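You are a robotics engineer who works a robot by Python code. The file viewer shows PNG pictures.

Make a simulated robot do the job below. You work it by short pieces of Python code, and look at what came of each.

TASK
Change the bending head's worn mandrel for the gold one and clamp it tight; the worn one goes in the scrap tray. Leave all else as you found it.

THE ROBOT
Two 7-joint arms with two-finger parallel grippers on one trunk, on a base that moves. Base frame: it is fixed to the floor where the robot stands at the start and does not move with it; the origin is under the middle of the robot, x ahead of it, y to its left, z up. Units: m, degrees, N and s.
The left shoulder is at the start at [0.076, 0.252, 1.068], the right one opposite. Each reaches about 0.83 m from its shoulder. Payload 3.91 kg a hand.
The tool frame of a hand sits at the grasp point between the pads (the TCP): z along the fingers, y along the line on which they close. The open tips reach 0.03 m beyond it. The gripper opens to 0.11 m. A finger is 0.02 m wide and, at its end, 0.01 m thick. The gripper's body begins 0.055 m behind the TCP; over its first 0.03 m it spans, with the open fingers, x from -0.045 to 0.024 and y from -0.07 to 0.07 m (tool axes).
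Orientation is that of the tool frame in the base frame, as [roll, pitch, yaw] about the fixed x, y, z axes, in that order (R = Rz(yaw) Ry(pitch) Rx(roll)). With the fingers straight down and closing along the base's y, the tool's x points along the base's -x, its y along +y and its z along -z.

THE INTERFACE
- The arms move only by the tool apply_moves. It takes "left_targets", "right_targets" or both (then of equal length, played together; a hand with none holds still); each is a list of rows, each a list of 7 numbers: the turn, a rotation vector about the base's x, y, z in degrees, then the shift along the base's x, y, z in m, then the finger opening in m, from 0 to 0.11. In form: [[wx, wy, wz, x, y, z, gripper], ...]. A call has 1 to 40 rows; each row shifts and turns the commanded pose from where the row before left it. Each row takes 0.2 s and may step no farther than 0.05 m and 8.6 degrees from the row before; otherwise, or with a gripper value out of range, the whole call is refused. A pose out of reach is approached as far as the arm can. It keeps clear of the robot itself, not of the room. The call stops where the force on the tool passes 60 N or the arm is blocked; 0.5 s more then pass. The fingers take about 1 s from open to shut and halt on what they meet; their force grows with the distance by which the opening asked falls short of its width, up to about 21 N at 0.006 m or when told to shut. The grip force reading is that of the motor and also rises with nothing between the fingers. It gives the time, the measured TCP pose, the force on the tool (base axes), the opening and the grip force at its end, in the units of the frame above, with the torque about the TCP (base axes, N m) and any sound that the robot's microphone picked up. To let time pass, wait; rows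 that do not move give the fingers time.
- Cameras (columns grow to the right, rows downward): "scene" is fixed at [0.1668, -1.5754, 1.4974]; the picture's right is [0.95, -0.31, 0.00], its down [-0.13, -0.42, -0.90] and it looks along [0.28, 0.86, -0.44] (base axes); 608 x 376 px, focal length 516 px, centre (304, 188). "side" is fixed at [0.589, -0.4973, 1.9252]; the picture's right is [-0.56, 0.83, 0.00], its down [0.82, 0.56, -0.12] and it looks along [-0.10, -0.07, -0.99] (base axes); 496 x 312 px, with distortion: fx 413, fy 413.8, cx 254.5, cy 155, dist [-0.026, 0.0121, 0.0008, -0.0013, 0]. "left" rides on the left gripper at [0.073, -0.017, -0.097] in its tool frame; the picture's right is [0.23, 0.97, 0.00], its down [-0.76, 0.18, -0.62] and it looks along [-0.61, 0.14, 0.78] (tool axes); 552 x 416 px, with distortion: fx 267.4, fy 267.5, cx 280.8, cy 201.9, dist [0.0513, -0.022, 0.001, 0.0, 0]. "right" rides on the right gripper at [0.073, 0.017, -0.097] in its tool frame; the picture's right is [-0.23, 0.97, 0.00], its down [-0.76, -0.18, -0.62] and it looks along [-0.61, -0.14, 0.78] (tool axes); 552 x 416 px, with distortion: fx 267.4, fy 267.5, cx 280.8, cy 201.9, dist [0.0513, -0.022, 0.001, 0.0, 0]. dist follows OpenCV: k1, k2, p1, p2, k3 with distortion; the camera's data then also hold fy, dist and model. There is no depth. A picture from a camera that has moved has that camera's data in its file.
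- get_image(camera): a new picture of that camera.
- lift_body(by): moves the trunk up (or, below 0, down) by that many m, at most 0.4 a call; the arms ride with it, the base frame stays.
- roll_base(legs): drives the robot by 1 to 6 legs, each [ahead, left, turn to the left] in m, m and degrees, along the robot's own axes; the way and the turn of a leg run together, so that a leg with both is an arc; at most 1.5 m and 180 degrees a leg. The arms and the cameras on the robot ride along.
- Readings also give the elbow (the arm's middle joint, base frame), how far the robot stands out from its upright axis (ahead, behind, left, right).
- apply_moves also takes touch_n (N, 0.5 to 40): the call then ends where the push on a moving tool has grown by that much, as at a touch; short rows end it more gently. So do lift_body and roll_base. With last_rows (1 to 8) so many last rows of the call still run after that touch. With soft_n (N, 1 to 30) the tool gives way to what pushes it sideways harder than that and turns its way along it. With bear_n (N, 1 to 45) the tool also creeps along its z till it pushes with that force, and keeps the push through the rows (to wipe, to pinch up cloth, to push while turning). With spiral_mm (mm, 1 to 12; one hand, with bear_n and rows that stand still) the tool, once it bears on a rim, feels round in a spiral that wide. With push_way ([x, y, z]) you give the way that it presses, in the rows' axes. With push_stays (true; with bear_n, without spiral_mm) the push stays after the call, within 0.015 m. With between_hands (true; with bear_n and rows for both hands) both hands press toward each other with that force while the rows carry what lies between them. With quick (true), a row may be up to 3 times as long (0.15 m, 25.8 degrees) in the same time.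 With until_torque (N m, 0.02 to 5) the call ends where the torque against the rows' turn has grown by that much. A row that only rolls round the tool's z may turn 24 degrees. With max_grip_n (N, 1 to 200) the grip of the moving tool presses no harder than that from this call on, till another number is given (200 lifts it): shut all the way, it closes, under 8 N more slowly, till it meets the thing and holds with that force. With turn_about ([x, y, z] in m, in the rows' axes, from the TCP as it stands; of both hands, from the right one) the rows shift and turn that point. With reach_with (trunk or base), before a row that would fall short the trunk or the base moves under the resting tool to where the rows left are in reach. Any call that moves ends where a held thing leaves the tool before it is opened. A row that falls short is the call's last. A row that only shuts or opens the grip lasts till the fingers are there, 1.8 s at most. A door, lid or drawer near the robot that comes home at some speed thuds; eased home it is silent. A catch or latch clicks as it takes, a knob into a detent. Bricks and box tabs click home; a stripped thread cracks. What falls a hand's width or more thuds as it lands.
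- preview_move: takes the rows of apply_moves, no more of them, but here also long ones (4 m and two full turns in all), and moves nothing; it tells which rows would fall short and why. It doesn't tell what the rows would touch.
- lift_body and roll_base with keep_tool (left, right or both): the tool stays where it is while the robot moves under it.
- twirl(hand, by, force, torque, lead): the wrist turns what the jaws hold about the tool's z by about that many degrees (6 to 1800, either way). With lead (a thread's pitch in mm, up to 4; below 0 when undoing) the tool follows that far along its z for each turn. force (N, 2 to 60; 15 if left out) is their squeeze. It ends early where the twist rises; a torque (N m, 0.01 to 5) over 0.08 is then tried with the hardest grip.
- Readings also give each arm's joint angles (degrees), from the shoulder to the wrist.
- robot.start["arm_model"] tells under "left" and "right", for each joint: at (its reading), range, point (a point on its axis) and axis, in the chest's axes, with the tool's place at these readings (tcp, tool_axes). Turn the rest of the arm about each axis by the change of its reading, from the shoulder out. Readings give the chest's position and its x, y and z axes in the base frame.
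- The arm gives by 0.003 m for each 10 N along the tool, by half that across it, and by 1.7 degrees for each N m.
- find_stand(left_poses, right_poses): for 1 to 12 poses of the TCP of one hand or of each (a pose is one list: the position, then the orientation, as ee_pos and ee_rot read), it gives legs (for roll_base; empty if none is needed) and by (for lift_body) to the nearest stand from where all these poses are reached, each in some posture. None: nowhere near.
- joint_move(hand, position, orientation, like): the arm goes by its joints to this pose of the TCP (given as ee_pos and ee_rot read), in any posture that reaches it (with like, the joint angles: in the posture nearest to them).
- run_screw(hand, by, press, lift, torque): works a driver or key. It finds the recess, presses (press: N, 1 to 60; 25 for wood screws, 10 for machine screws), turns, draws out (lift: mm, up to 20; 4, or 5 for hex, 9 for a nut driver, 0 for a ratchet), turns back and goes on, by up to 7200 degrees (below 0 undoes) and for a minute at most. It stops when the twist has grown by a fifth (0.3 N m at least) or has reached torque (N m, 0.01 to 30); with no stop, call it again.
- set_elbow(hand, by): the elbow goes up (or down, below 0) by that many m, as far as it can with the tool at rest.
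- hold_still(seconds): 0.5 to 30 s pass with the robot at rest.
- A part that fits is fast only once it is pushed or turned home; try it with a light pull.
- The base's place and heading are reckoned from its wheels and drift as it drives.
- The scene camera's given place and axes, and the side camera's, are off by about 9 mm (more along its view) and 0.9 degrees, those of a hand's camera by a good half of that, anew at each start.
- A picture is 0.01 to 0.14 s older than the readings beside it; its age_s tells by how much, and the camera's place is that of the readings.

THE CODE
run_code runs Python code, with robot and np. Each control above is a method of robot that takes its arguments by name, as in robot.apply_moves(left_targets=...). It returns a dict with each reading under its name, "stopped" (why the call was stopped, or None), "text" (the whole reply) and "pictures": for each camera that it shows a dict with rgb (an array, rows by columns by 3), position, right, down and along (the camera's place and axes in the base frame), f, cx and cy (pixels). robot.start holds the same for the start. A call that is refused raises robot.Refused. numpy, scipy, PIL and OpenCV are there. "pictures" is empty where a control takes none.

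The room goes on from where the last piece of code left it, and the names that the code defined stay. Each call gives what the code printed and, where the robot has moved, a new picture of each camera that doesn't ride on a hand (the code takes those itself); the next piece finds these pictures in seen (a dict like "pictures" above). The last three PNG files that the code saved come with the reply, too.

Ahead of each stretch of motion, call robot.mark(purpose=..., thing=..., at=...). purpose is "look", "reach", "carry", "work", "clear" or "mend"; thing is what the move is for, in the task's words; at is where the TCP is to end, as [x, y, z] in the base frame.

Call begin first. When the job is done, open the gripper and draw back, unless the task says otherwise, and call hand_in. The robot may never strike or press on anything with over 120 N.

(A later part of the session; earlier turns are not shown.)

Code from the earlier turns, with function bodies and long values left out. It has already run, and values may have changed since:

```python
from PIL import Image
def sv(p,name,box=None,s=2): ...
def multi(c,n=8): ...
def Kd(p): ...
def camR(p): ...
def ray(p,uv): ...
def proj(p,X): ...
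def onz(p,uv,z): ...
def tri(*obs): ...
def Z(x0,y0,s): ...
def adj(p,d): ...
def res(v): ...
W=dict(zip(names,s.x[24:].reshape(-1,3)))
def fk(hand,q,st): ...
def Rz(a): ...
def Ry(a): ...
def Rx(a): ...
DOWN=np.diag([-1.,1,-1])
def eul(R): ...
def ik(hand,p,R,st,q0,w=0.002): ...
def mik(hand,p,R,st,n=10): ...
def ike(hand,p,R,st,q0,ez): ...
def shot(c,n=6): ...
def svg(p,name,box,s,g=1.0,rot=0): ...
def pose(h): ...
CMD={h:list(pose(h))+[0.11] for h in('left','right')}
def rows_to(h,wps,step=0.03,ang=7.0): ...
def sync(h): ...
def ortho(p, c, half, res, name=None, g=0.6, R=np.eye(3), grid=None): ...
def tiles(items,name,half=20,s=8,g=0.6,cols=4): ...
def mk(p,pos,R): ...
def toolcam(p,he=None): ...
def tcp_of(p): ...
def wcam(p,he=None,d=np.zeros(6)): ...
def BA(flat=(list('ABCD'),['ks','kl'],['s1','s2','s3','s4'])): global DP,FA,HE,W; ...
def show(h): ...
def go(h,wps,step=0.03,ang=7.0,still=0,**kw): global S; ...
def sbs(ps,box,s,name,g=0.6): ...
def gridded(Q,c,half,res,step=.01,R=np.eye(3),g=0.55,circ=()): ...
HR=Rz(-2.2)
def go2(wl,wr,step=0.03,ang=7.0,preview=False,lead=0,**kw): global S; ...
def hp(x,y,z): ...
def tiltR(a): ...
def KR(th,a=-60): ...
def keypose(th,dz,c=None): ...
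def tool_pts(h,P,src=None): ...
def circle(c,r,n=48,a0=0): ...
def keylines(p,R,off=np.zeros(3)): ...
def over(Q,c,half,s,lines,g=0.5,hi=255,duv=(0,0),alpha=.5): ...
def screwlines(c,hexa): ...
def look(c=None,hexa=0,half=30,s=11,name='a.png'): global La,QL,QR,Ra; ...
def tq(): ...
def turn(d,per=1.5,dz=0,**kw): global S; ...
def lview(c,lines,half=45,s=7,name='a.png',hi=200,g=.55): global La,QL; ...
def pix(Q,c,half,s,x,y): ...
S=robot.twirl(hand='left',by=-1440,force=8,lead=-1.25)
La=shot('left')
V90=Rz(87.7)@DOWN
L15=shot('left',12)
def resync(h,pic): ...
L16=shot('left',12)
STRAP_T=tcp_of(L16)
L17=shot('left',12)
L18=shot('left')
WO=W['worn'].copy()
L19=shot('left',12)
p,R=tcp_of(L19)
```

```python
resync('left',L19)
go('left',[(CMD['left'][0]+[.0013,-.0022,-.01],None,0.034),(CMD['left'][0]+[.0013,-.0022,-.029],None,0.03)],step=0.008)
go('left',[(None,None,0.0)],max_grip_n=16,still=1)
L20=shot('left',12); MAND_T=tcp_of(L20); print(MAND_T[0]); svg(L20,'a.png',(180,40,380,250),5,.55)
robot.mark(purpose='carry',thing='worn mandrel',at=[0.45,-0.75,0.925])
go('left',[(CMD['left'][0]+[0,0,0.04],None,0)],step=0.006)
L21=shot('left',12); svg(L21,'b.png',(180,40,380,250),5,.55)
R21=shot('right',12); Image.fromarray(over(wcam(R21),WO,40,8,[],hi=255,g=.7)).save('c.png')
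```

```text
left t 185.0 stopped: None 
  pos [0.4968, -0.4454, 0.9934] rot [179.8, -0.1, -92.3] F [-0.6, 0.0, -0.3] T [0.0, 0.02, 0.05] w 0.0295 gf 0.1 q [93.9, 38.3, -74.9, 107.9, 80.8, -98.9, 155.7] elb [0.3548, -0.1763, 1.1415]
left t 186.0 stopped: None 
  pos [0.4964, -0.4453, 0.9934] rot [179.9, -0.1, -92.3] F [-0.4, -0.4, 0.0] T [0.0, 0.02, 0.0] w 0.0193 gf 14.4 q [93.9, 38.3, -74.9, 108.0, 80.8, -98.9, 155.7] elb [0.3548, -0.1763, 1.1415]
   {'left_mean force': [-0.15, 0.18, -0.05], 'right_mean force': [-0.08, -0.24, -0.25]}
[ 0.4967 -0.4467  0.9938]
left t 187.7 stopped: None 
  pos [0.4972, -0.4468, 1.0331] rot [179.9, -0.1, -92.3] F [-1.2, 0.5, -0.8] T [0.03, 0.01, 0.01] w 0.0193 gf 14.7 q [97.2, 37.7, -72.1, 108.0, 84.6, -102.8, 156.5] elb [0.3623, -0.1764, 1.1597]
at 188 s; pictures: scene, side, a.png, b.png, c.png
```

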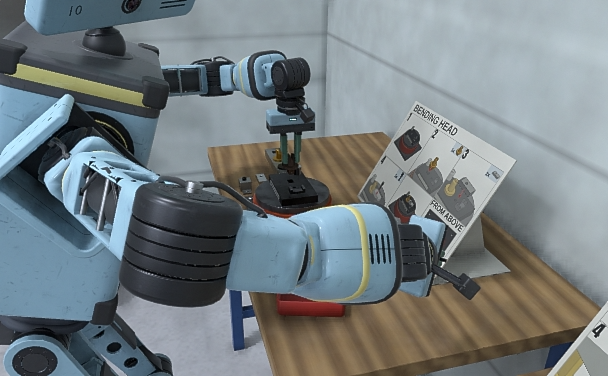

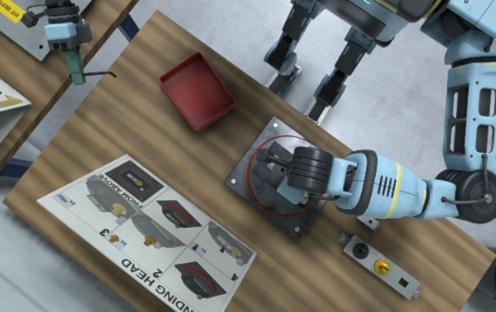

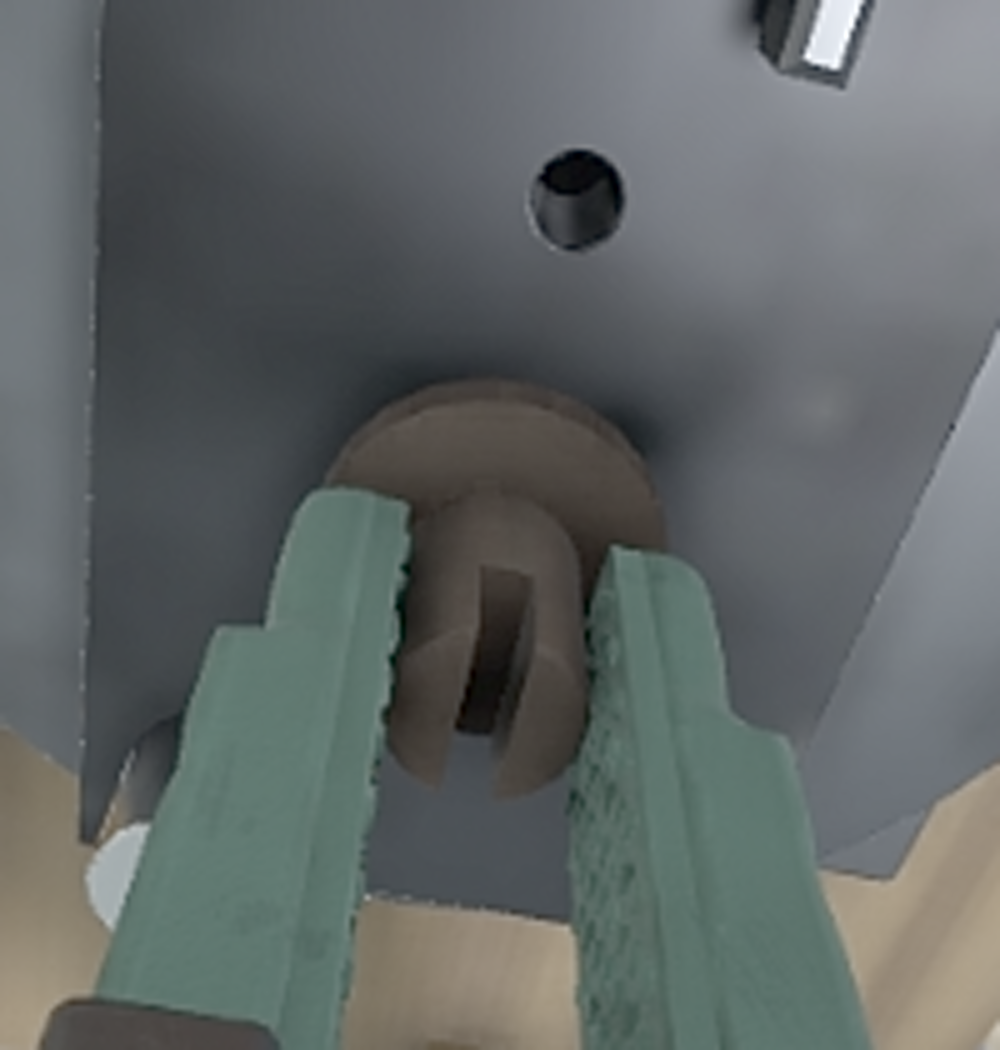

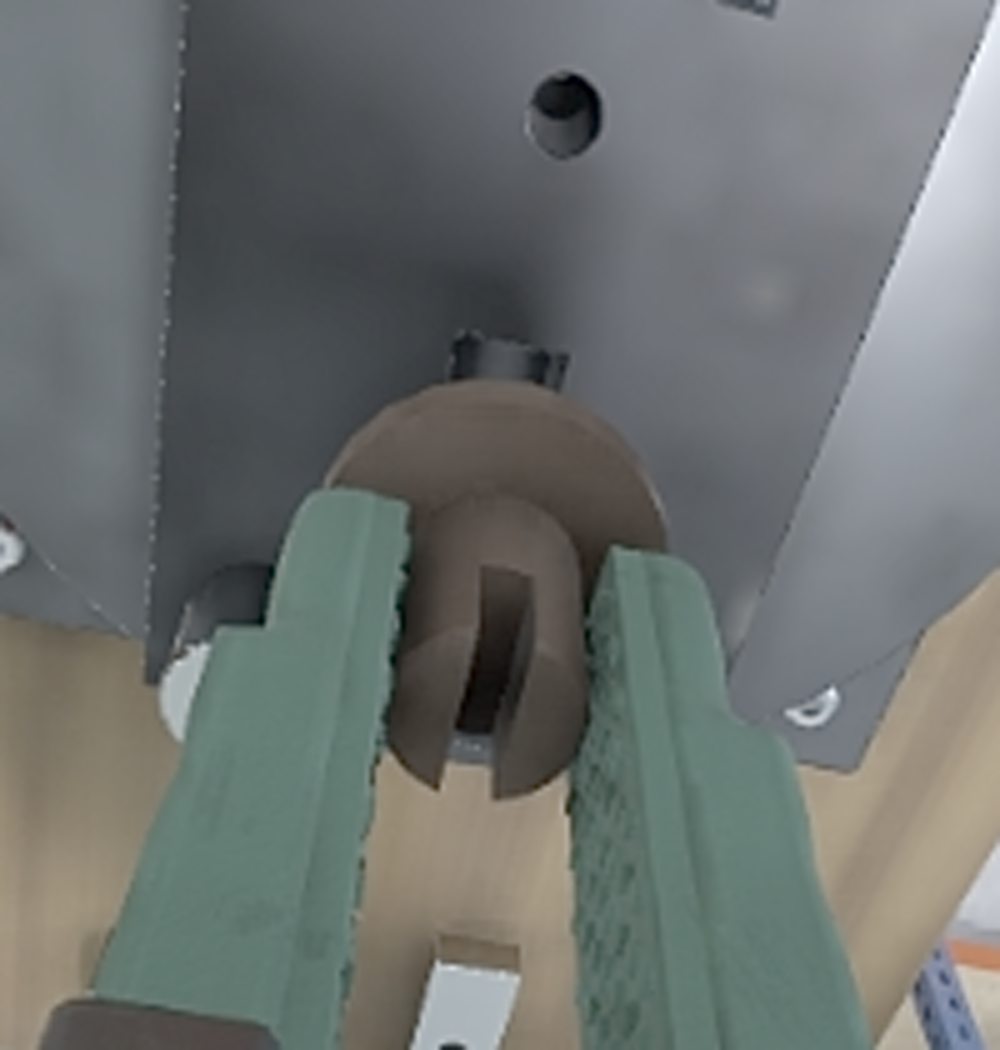

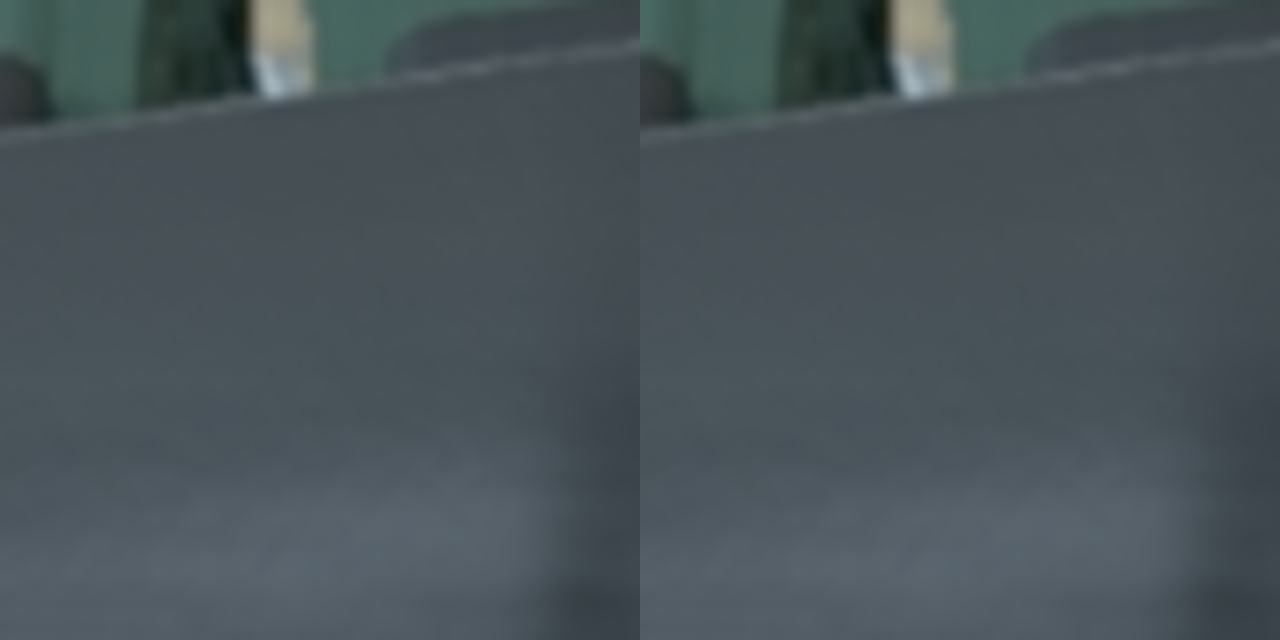

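```python
VT=Rz(60)@DOWN
w=[([.494,-.46,1.055],None,0),([.465,-.62,1.045],Rz(72)@DOWN,0),([.448,-.75,0.99],VT,0),([.448,-.76,0.936],VT,0)]
print(robot.preview_move(left_targets=rows_to('left',w+[([.448,-.76,0.915],VT,0)])[0])['text'])
go('left',w,step=0.028)
if not S['stopped']:
    go('left',[([.448,-.76,0.905],None,0)],step=0.003,touch_n=3.0)
L22=shot('left'); sv(L22,'l.png')
```

```text
every row is in reach
left t 191.2 stopped: None 
  pos [0.448, -0.7603, 0.9366] rot [-179.8, 0.0, -120.1] F [0.6, 0.6, -1.7] T [0.01, -0.03, -0.01] w 0.0193 gf 14.5 q [95.5, -11.8, -88.7, 72.9, 76.2, -89.9, 145.2] elb [0.3934, -0.4568, 1.1334]
left t 192.8 stopped: stopped in row 6 (left hand): the force on the tool changed by as much as was asked; the commanded pose now lies on the row's line, as far along as the tool got 
  pos [0.4491, -0.7606, 0.9239] rot [-179.8, -0.1, -119.8] F [-0.9, 0.6, -0.9] T [-0.02, 0.02, -0.01] w 0.0193 gf 14.3 q [94.3, -12.1, -89.3, 71.9, 75.3, -89.0, 144.6] elb [0.3902, -0.4578, 1.1284]
at 193 s; pictures: scene, side, l.png
```

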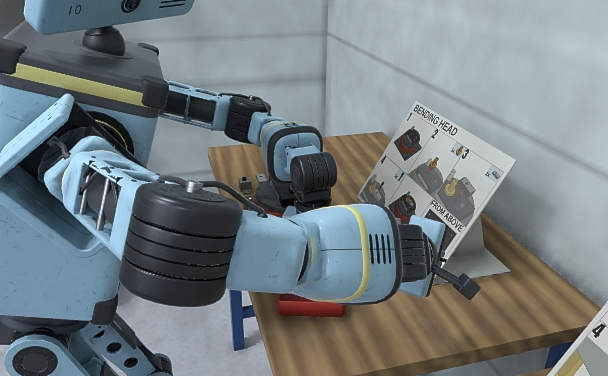

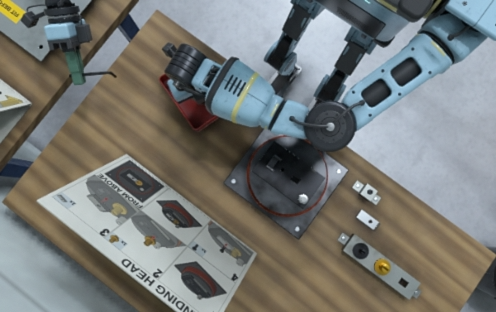

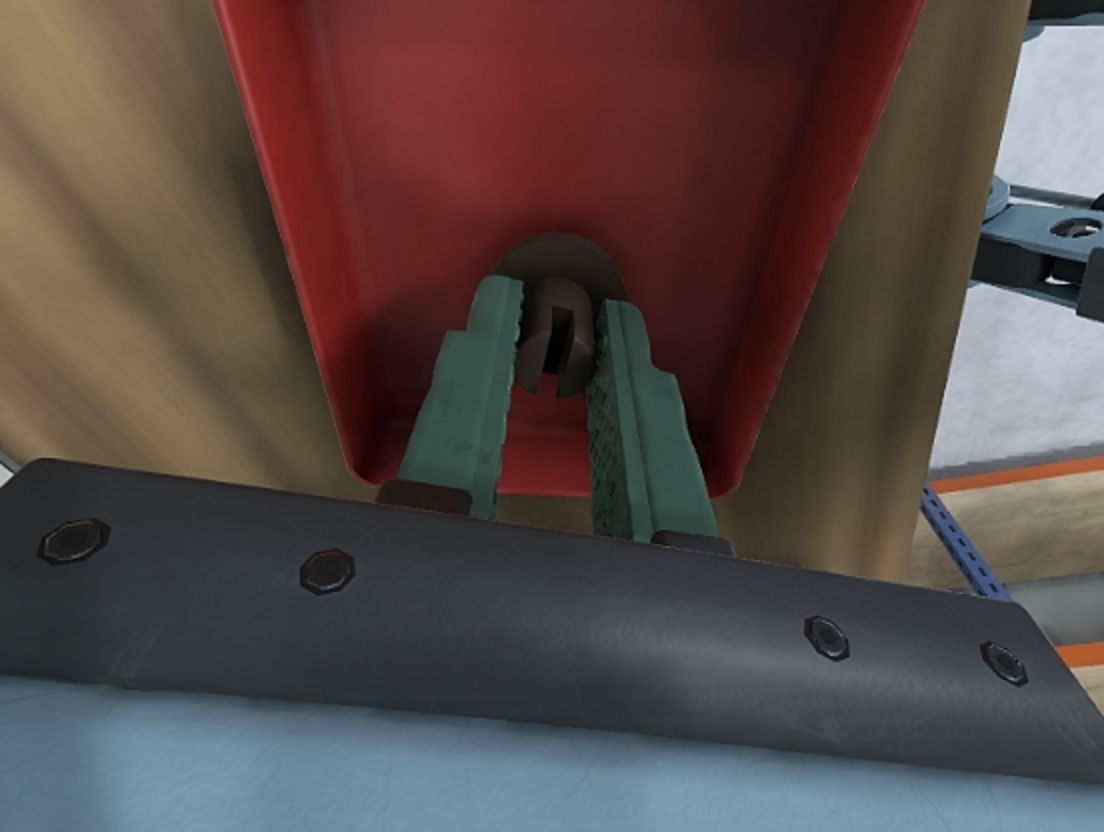

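```python
robot.mark(purpose='clear',thing='worn mandrel',at=[0.448,-0.755,0.99])
go('left',[(None,None,0.038)])
GO=W['gold'].copy()
robot.mark(purpose='reach',thing='gold mandrel',at=[float(GO[0]),float(GO[1]),0.928])
go('left',[([.448,-.757,0.98],None,0.038),([.465,-.64,1.03],Rz(72)@DOWN,0.038),([.4967,-.4467,1.033],V90,0.038)],step=0.033)
L23=shot('left',12); p,R=tcp_of(L23); print(p)
Image.fromarray(gridded(wcam(L23),[.4967,-.4467,.95],.05,.0001,R=HR)).save('b.png')
go('left',[([.525,-.30,1.025],None,0.038),([GO[0],GO[1]-.005,0.98],None,0.038),([GO[0],GO[1],0.962],None,0.038)],step=0.033,still=1)
L24=shot('left',12); sv(L24,'l.png'); p,R=tcp_of(L24); print(p)
Image.fromarray(np.hstack([gridded(wcam(L24),[p[0],p[1],z],.04,.00012,R=HR,g=.8) for z in(.9186,.890)])).save('a.png')
```

```text
left t 193.4 stopped: None 
  pos [0.4491, -0.7606, 0.9239] rot [-179.8, -0.1, -119.8] F [0.3, 0.6, -0.6] T [0.0, -0.03, -0.02] w 0.0386 gf 0.0 q [94.3, -12.0, -89.3, 71.9, 75.3, -89.0, 144.6] elb [0.3902, -0.4578, 1.1284]
   {'left_mean force': [-0.23, 0.12, 0.02], 'right_mean force': [-0.04, 0.37, -0.09]}
left t 196.3 stopped: None 
  pos [0.4976, -0.4472, 1.034] rot [179.9, -0.1, -92.6] F [-0.1, -0.3, 0.2] T [0.0, -0.02, 0.01] w 0.0386 gf 0.0 q [99.2, 37.8, -75.0, 107.4, 85.6, -100.9, 156.2] elb [0.3638, -0.1774, 1.1687]
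[ 0.4975 -0.4478  1.0344]
left t 198.8 stopped: None 
  pos [0.551, -0.1489, 0.9637] rot [179.9, 0.0, -92.6] F [0.4, -0.9, 0.1] T [0.03, 0.03, -0.03] w 0.0386 gf 0.1 q [91.6, 64.0, -74.6, 84.6, 82.6, -89.3, 107.6] elb [0.251, -0.0714, 1.1606]
[ 0.5503 -0.1498  0.9639]
at 199 s; pictures: scene, side, b.png, l.png, a.png
```

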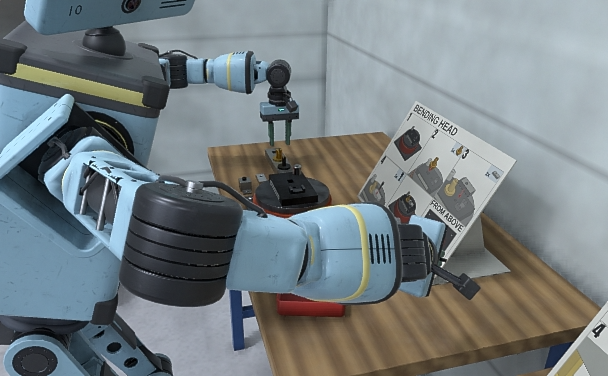

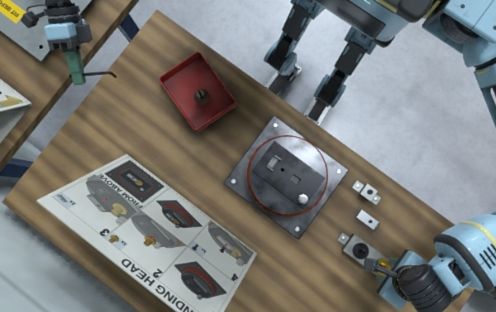

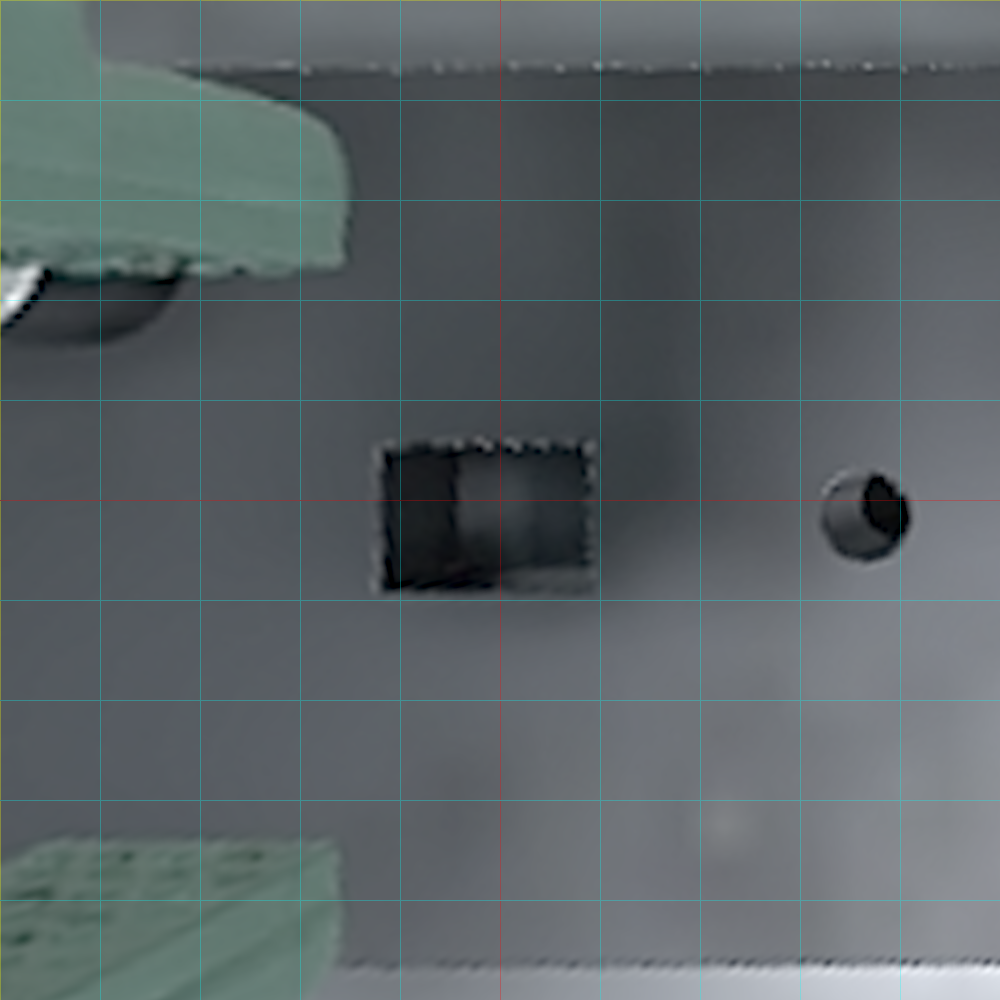

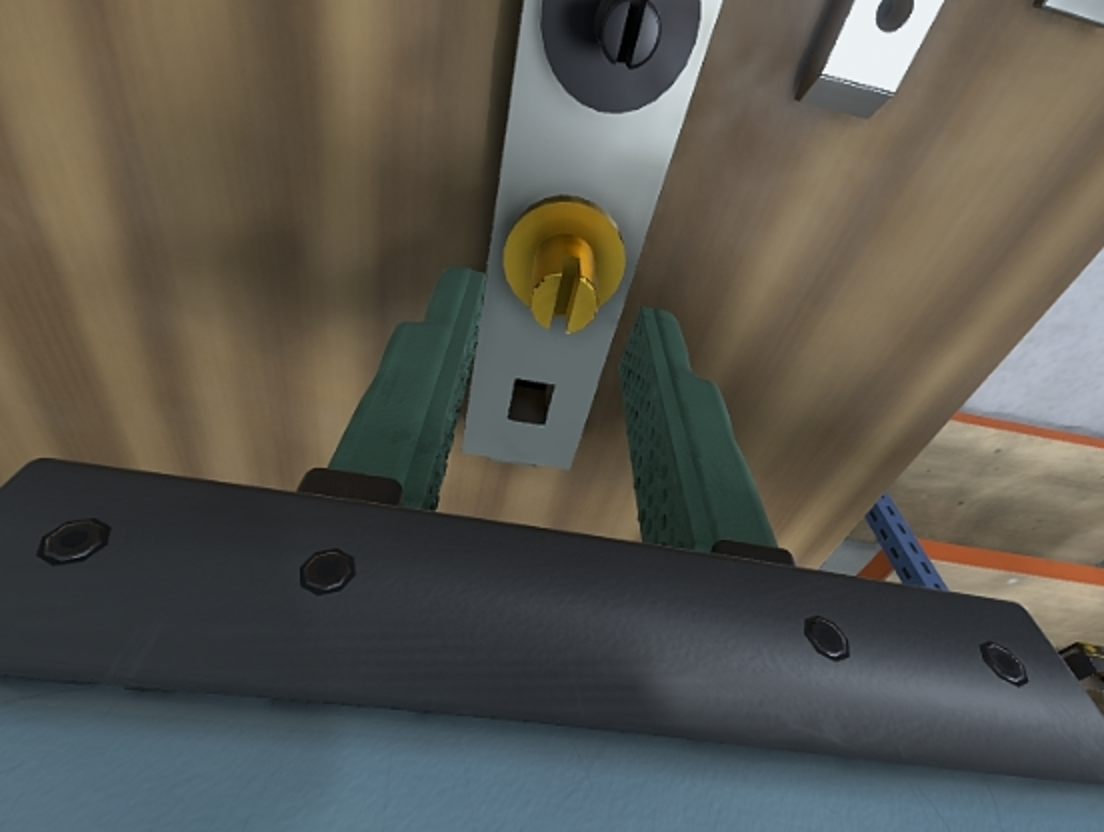

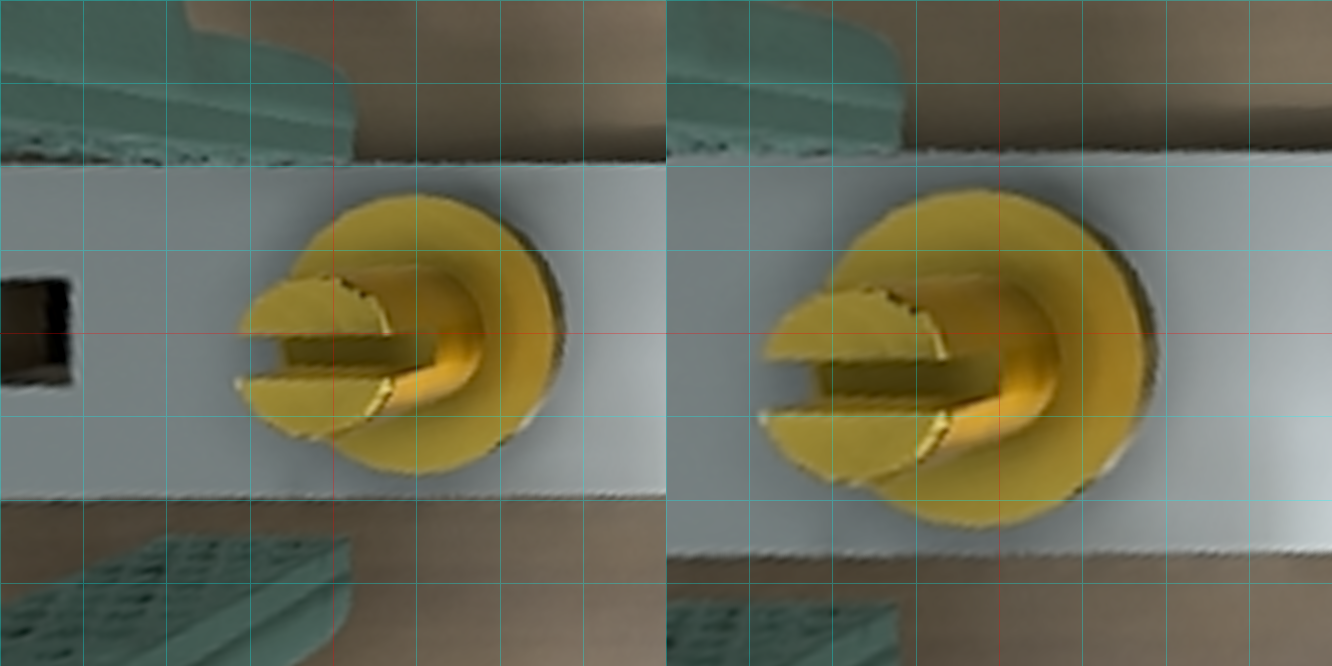

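```python
resync('left',L24); t=CMD['left'][0]+HR@[-.0029,.0022,0]
go('left',[([t[0],t[1],0.952],None,0.036),([t[0],t[1],0.928],None,0.03)],step=0.008)
go('left',[(None,None,0.0)],max_grip_n=16,still=1)
L25=shot('left',12)
robot.mark(purpose='carry',thing='gold mandrel',at=list(map(float,MAND_T[0])))
go('left',[(CMD['left'][0]+[0,0,0.03],None,0)],step=0.006)
L26=shot('left',12); sbs([L20,L25,L26],(230,100,330,220),5,'a.png')
def tortho(pic,z,half=.03,res=.0001,c=(0,0),g=.7,circ=()):
    return gridded(toolcam(pic),[c[0],c[1],z],half,res,step=.005,R=DOWN,g=g,circ=circ)
Image.fromarray(np.vstack([np.hstack([tortho(q,z,.025,circ=[r]) for q in(L21,L26)]) for z,r in((.009,.01),(.038,.02))])).save('b.png')
```

```text
left t 200.3 stopped: None 
  pos [0.547, -0.1461, 0.926] rot [179.8, 0.1, -92.3] F [0.7, 0.3, 0.1] T [-0.03, -0.03, 0.0] w 0.0297 gf 0.0 q [87.5, 63.8, -75.2, 83.8, 81.3, -84.9, 107.5] elb [0.2477, -0.0692, 1.1501]
left t 201.4 stopped: None 
  pos [0.547, -0.1468, 0.9272] rot [179.8, 0.0, -92.3] F [-0.2, -0.7, 0.4] T [0.01, -0.04, 0.01] w 0.0196 gf 14.8 q [87.6, 63.7, -75.2, 83.7, 81.3, -85.0, 107.5] elb [0.2497, -0.0727, 1.1502]
   {'left_mean force': [0.55, 0.04, 0.13], 'right_mean force': [-0.05, -0.16, -0.1]}
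left t 202.7 stopped: None 
  pos [0.5465, -0.1463, 0.958] rot [179.8, 0.1, -92.3] F [1.0, 1.5, -1.0] T [0.02, 0.0, 0.0] w 0.0196 gf 14.4 q [91.8, 64.6, -75.9, 84.9, 82.9, -88.2, 107.9] elb [0.2505, -0.0675, 1.1632]
at 203 s; pictures: scene, side, a.png, b.png
```

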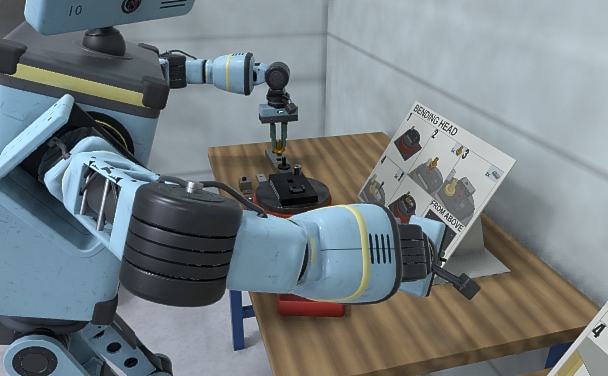

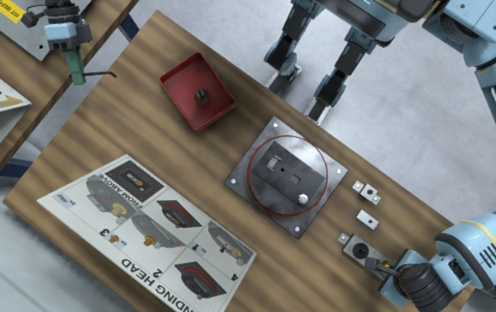

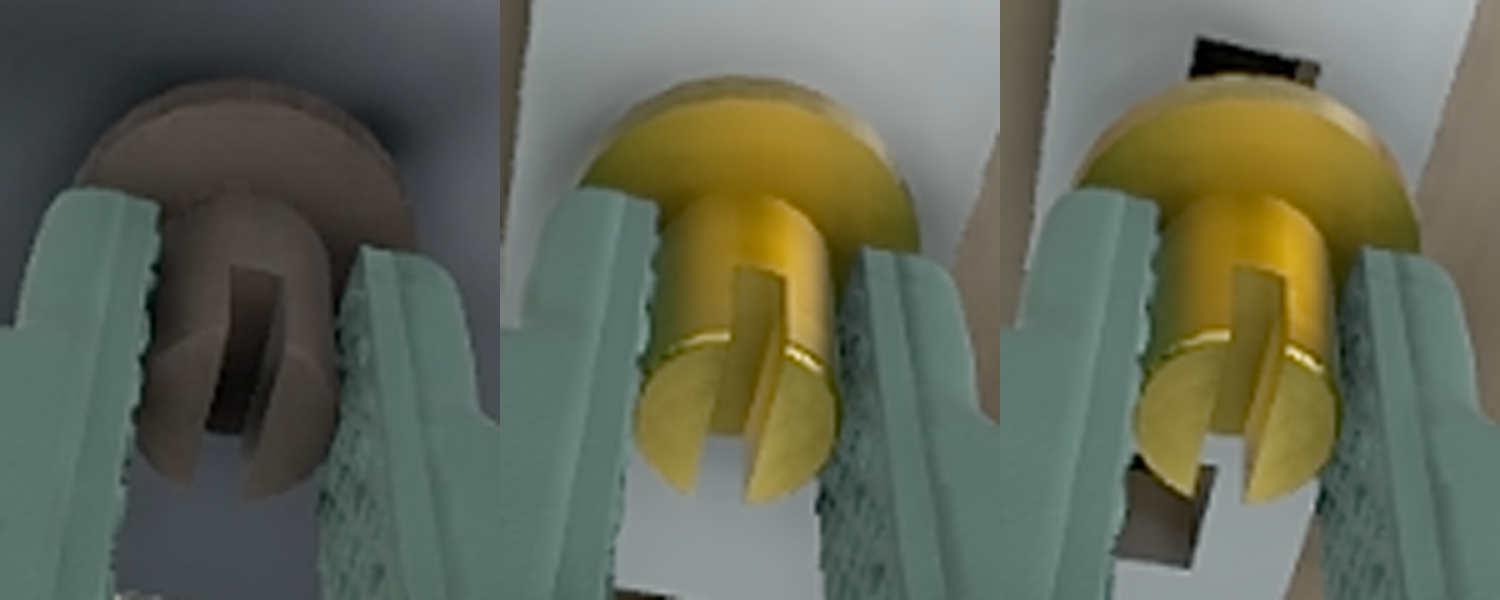

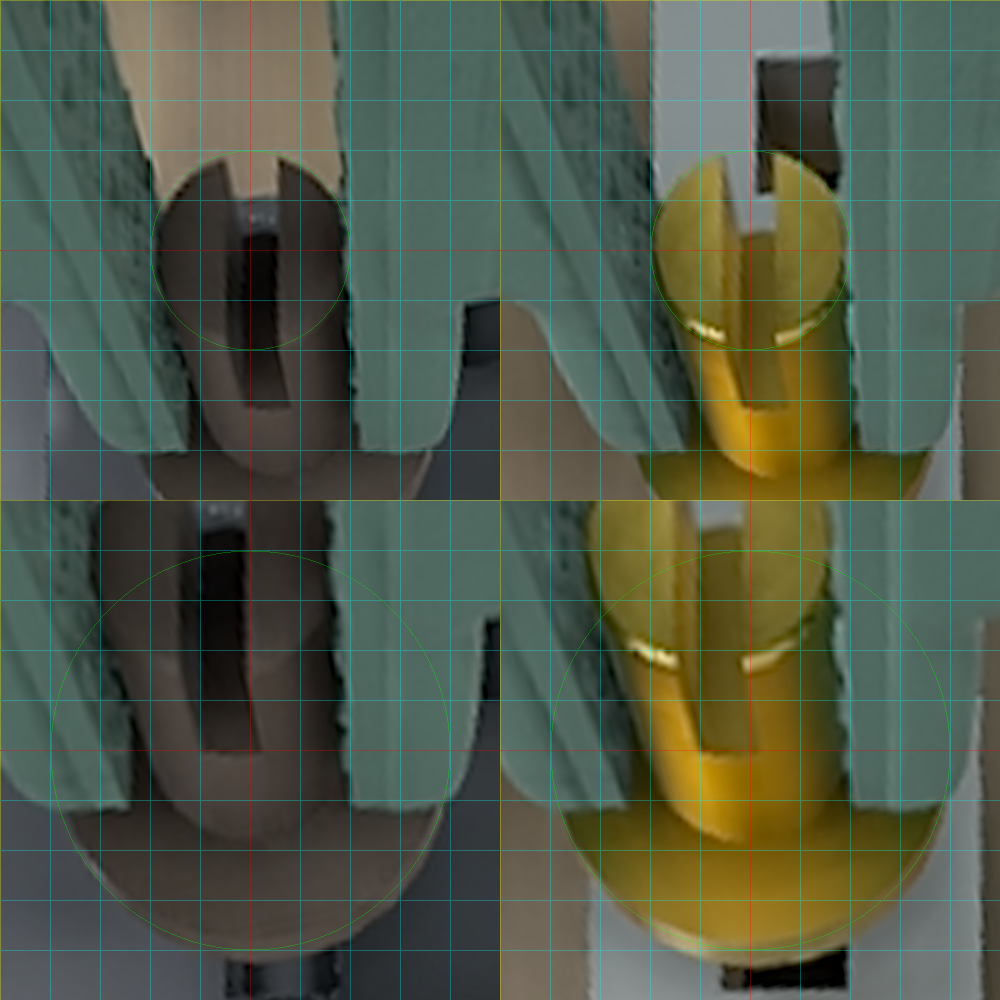

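```python
m=MAND_T[0]; VG=Rz(87.2)@DOWN
go('left',[([.54,-.17,1.0],None,0),([.51,-.31,1.055],VG,0),([m[0]-.002,m[1]+.005,1.055],VG,0),([m[0],m[1],1.035],VG,0),([m[0],m[1],1.016],VG,0)],step=0.028,still=2)
def platecheck(ref,zref,c=(0.037,0),half=.012,name='a.png'):
    global La
    La=shot('left',12); p,R=tcp_of(La); print(p)
    Image.fromarray(np.hstack([gridded(toolcam(q),[c[0],c[1],z],half,half/300,step=.002,R=DOWN,g=.55) for q,z in((ref,zref),(La,p[2]-.950))])).save(name)
platecheck(L20,.0437); svg(La,'b.png',(180,40,380,250),5,.55)
```

```text
left t 206.2 stopped: None 
  pos [0.4968, -0.447, 1.0164] rot [179.9, 0.0, -92.9] F [0.3, 0.6, -1.2] T [0.02, 0.02, 0.0] w 0.0196 gf 14.2 q [97.7, 38.4, -76.1, 108.2, 83.9, -99.4, 156.1] elb [0.3573, -0.1749, 1.1586]
   {'left_mean force': [-0.05, -0.08, -1.55], 'right_mean force': [-0.11, 0.05, -0.15]}
[ 0.496  -0.4479  1.0161]
at 206 s; pictures: scene, side, a.png, b.png
```

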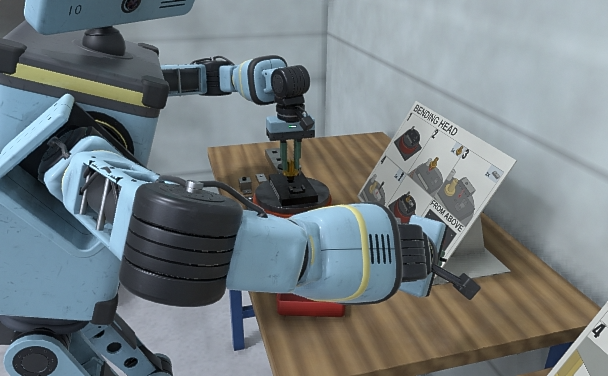

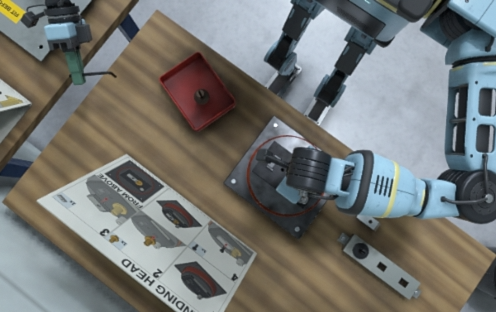

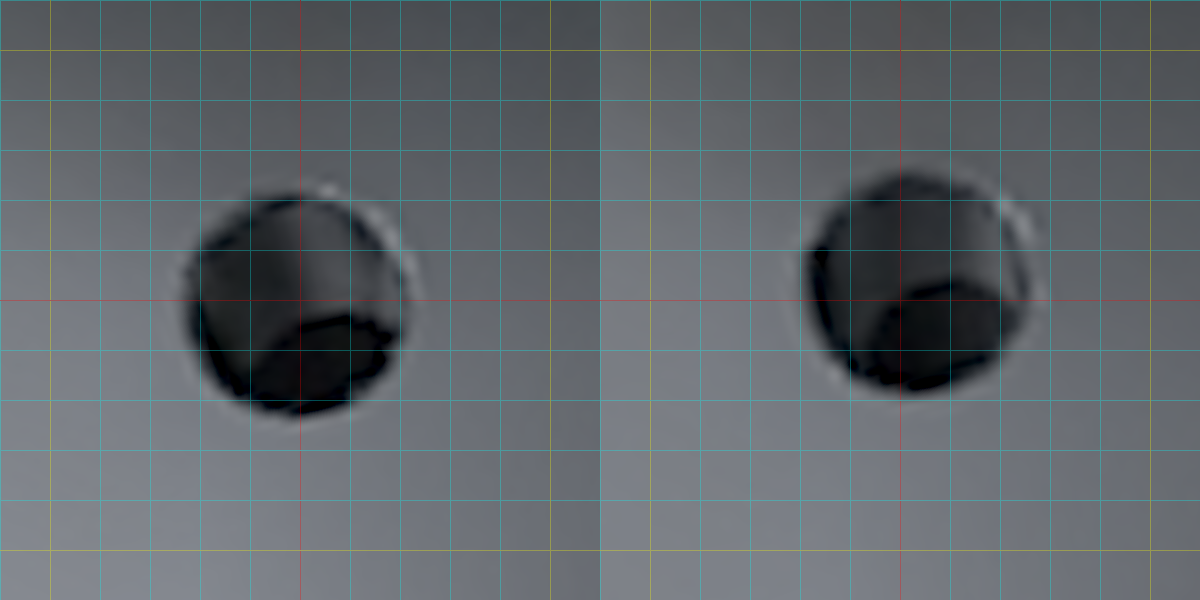

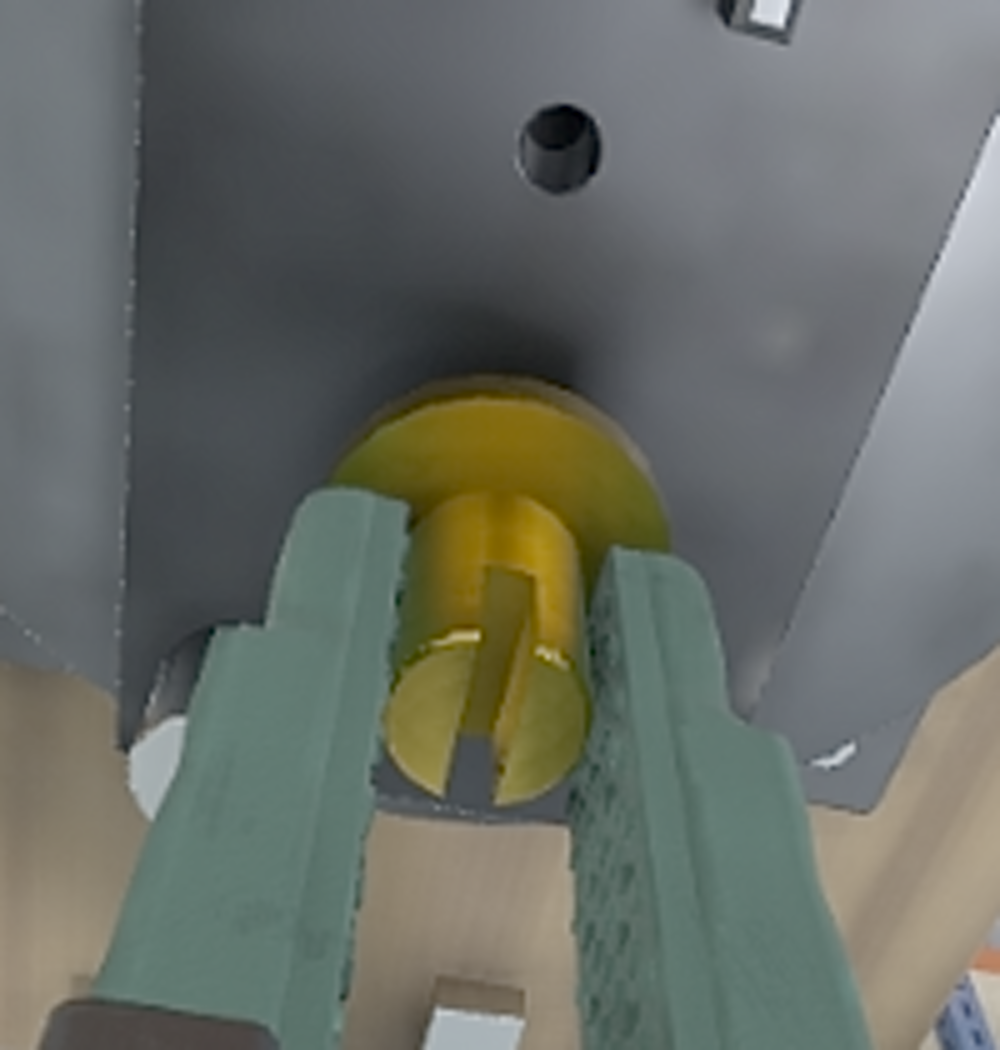

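```python
resync('left',La)
go('left',[(CMD['left'][0]+[.0007,.0012,-.002],None,0)])
go('left',[(CMD['left'][0]+[0,0,-.026],None,0)],step=0.0016,touch_n=5)
platecheck(L20,.0437); sbs([L20,La],(200,40,360,250),4,'b.png')
```

```text
left t 206.8 stopped: None 
  pos [0.4976, -0.4447, 1.0146] rot [179.9, 0.0, -92.9] F [0.4, -0.7, -1.0] T [-0.04, -0.03, 0.01] w 0.0196 gf 14.3 q [97.5, 38.5, -76.2, 108.0, 83.7, -99.3, 155.7] elb [0.3611, -0.1725, 1.1591]
left t 210.8 stopped: stopped in row 17 (left hand): the force on the tool changed by as much as was asked; the commanded pose now lies on the row's line, as far along as the tool got 
  pos [0.4961, -0.4452, 0.9925] rot [179.9, 0.0, -92.9] F [0.7, 0.4, 0.5] T [0.01, 0.04, -0.03] w 0.0195 gf 14.1 q [95.7, 38.8, -77.9, 107.9, 81.7, -96.9, 155.4] elb [0.3552, -0.1746, 1.1477]
[ 0.4963 -0.4462  0.9925]
at 211 s; pictures: scene, side, a.png, b.png
```

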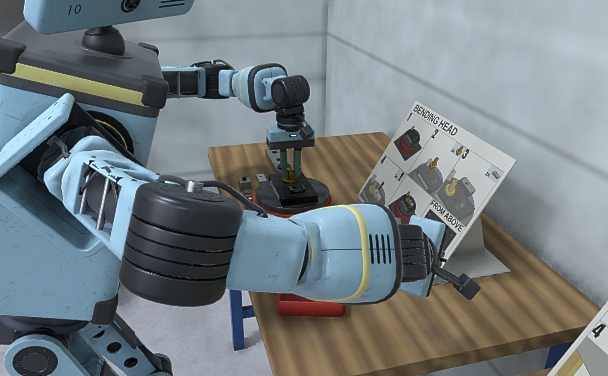

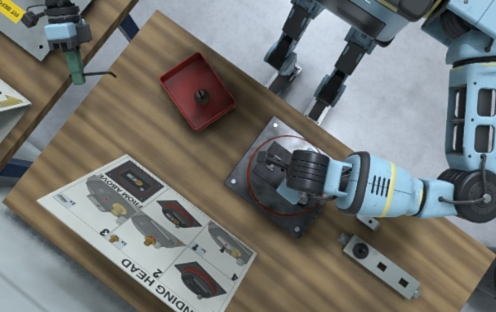

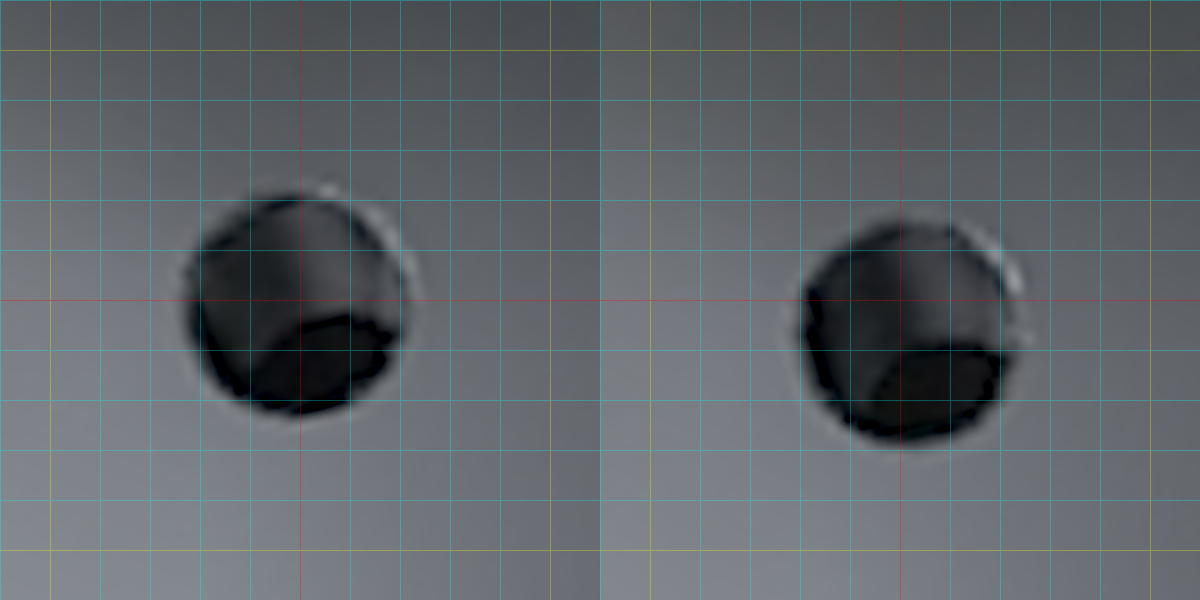

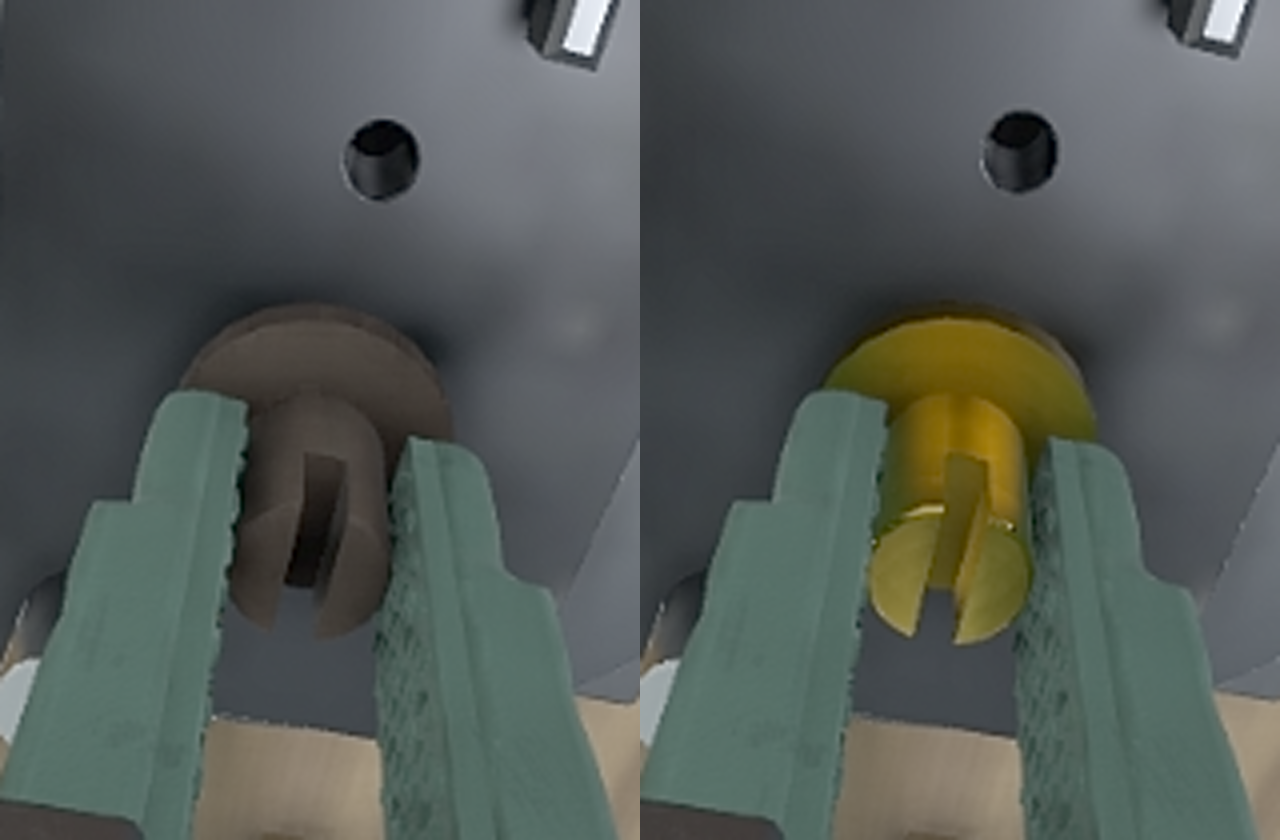

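```python
robot.mark(purpose='clear',thing='gold mandrel',at=[0.4967,-0.4467,1.035])
go('left',[(None,None,0.036)])
p=CMD['left'][0]; t=tcp_of(L18)[0]; print(t)
robot.mark(purpose='reach',thing='clamp strap',at=list(map(float,t)))
go('left',[([p[0],p[1],1.035],V90,0.036),([.475,-.33,1.03],V90,0.036),([t[0],t[1]-.008,0.96],V90,0.036),([t[0],t[1],0.912],V90,0.036)],step=0.03,still=1)
L27=shot('left',12); p,R=tcp_of(L27); print(p)
Image.fromarray(np.hstack([tortho(L16,STRAP_T[0][2]-.968,.04,.00013),tortho(L27,p[2]-.872,.04,.00013)])).save('a.png')
```

```text
left t 211.3 stopped: None 
  pos [0.4961, -0.4452, 0.9924] rot [179.9, 0.0, -92.9] F [0.3, 0.7, 0.1] T [0.02, 0.02, 0.01] w 0.0363 gf 0.2 q [95.7, 38.8, -77.9, 107.9, 81.7, -96.9, 155.4] elb [0.3552, -0.1746, 1.1477]
   {'left_mean force': [0.07, -0.21, 0.15], 'right_mean force': [-0.37, -0.28, -0.42]}
[ 0.4697 -0.2289  0.8919]
left t 214.4 stopped: None 
  pos [0.4689, -0.2238, 0.9129] rot [180.0, 0.1, -92.3] F [-0.1, 0.9, -0.4] T [-0.01, -0.01, -0.01] w 0.0363 gf 0.0 q [83.1, 69.7, -77.3, 108.7, 78.1, -82.2, 127.1] elb [0.215, -0.0552, 1.1498]
[ 0.4686 -0.2255  0.9132]
at 214 s; pictures: scene, side, a.png
```

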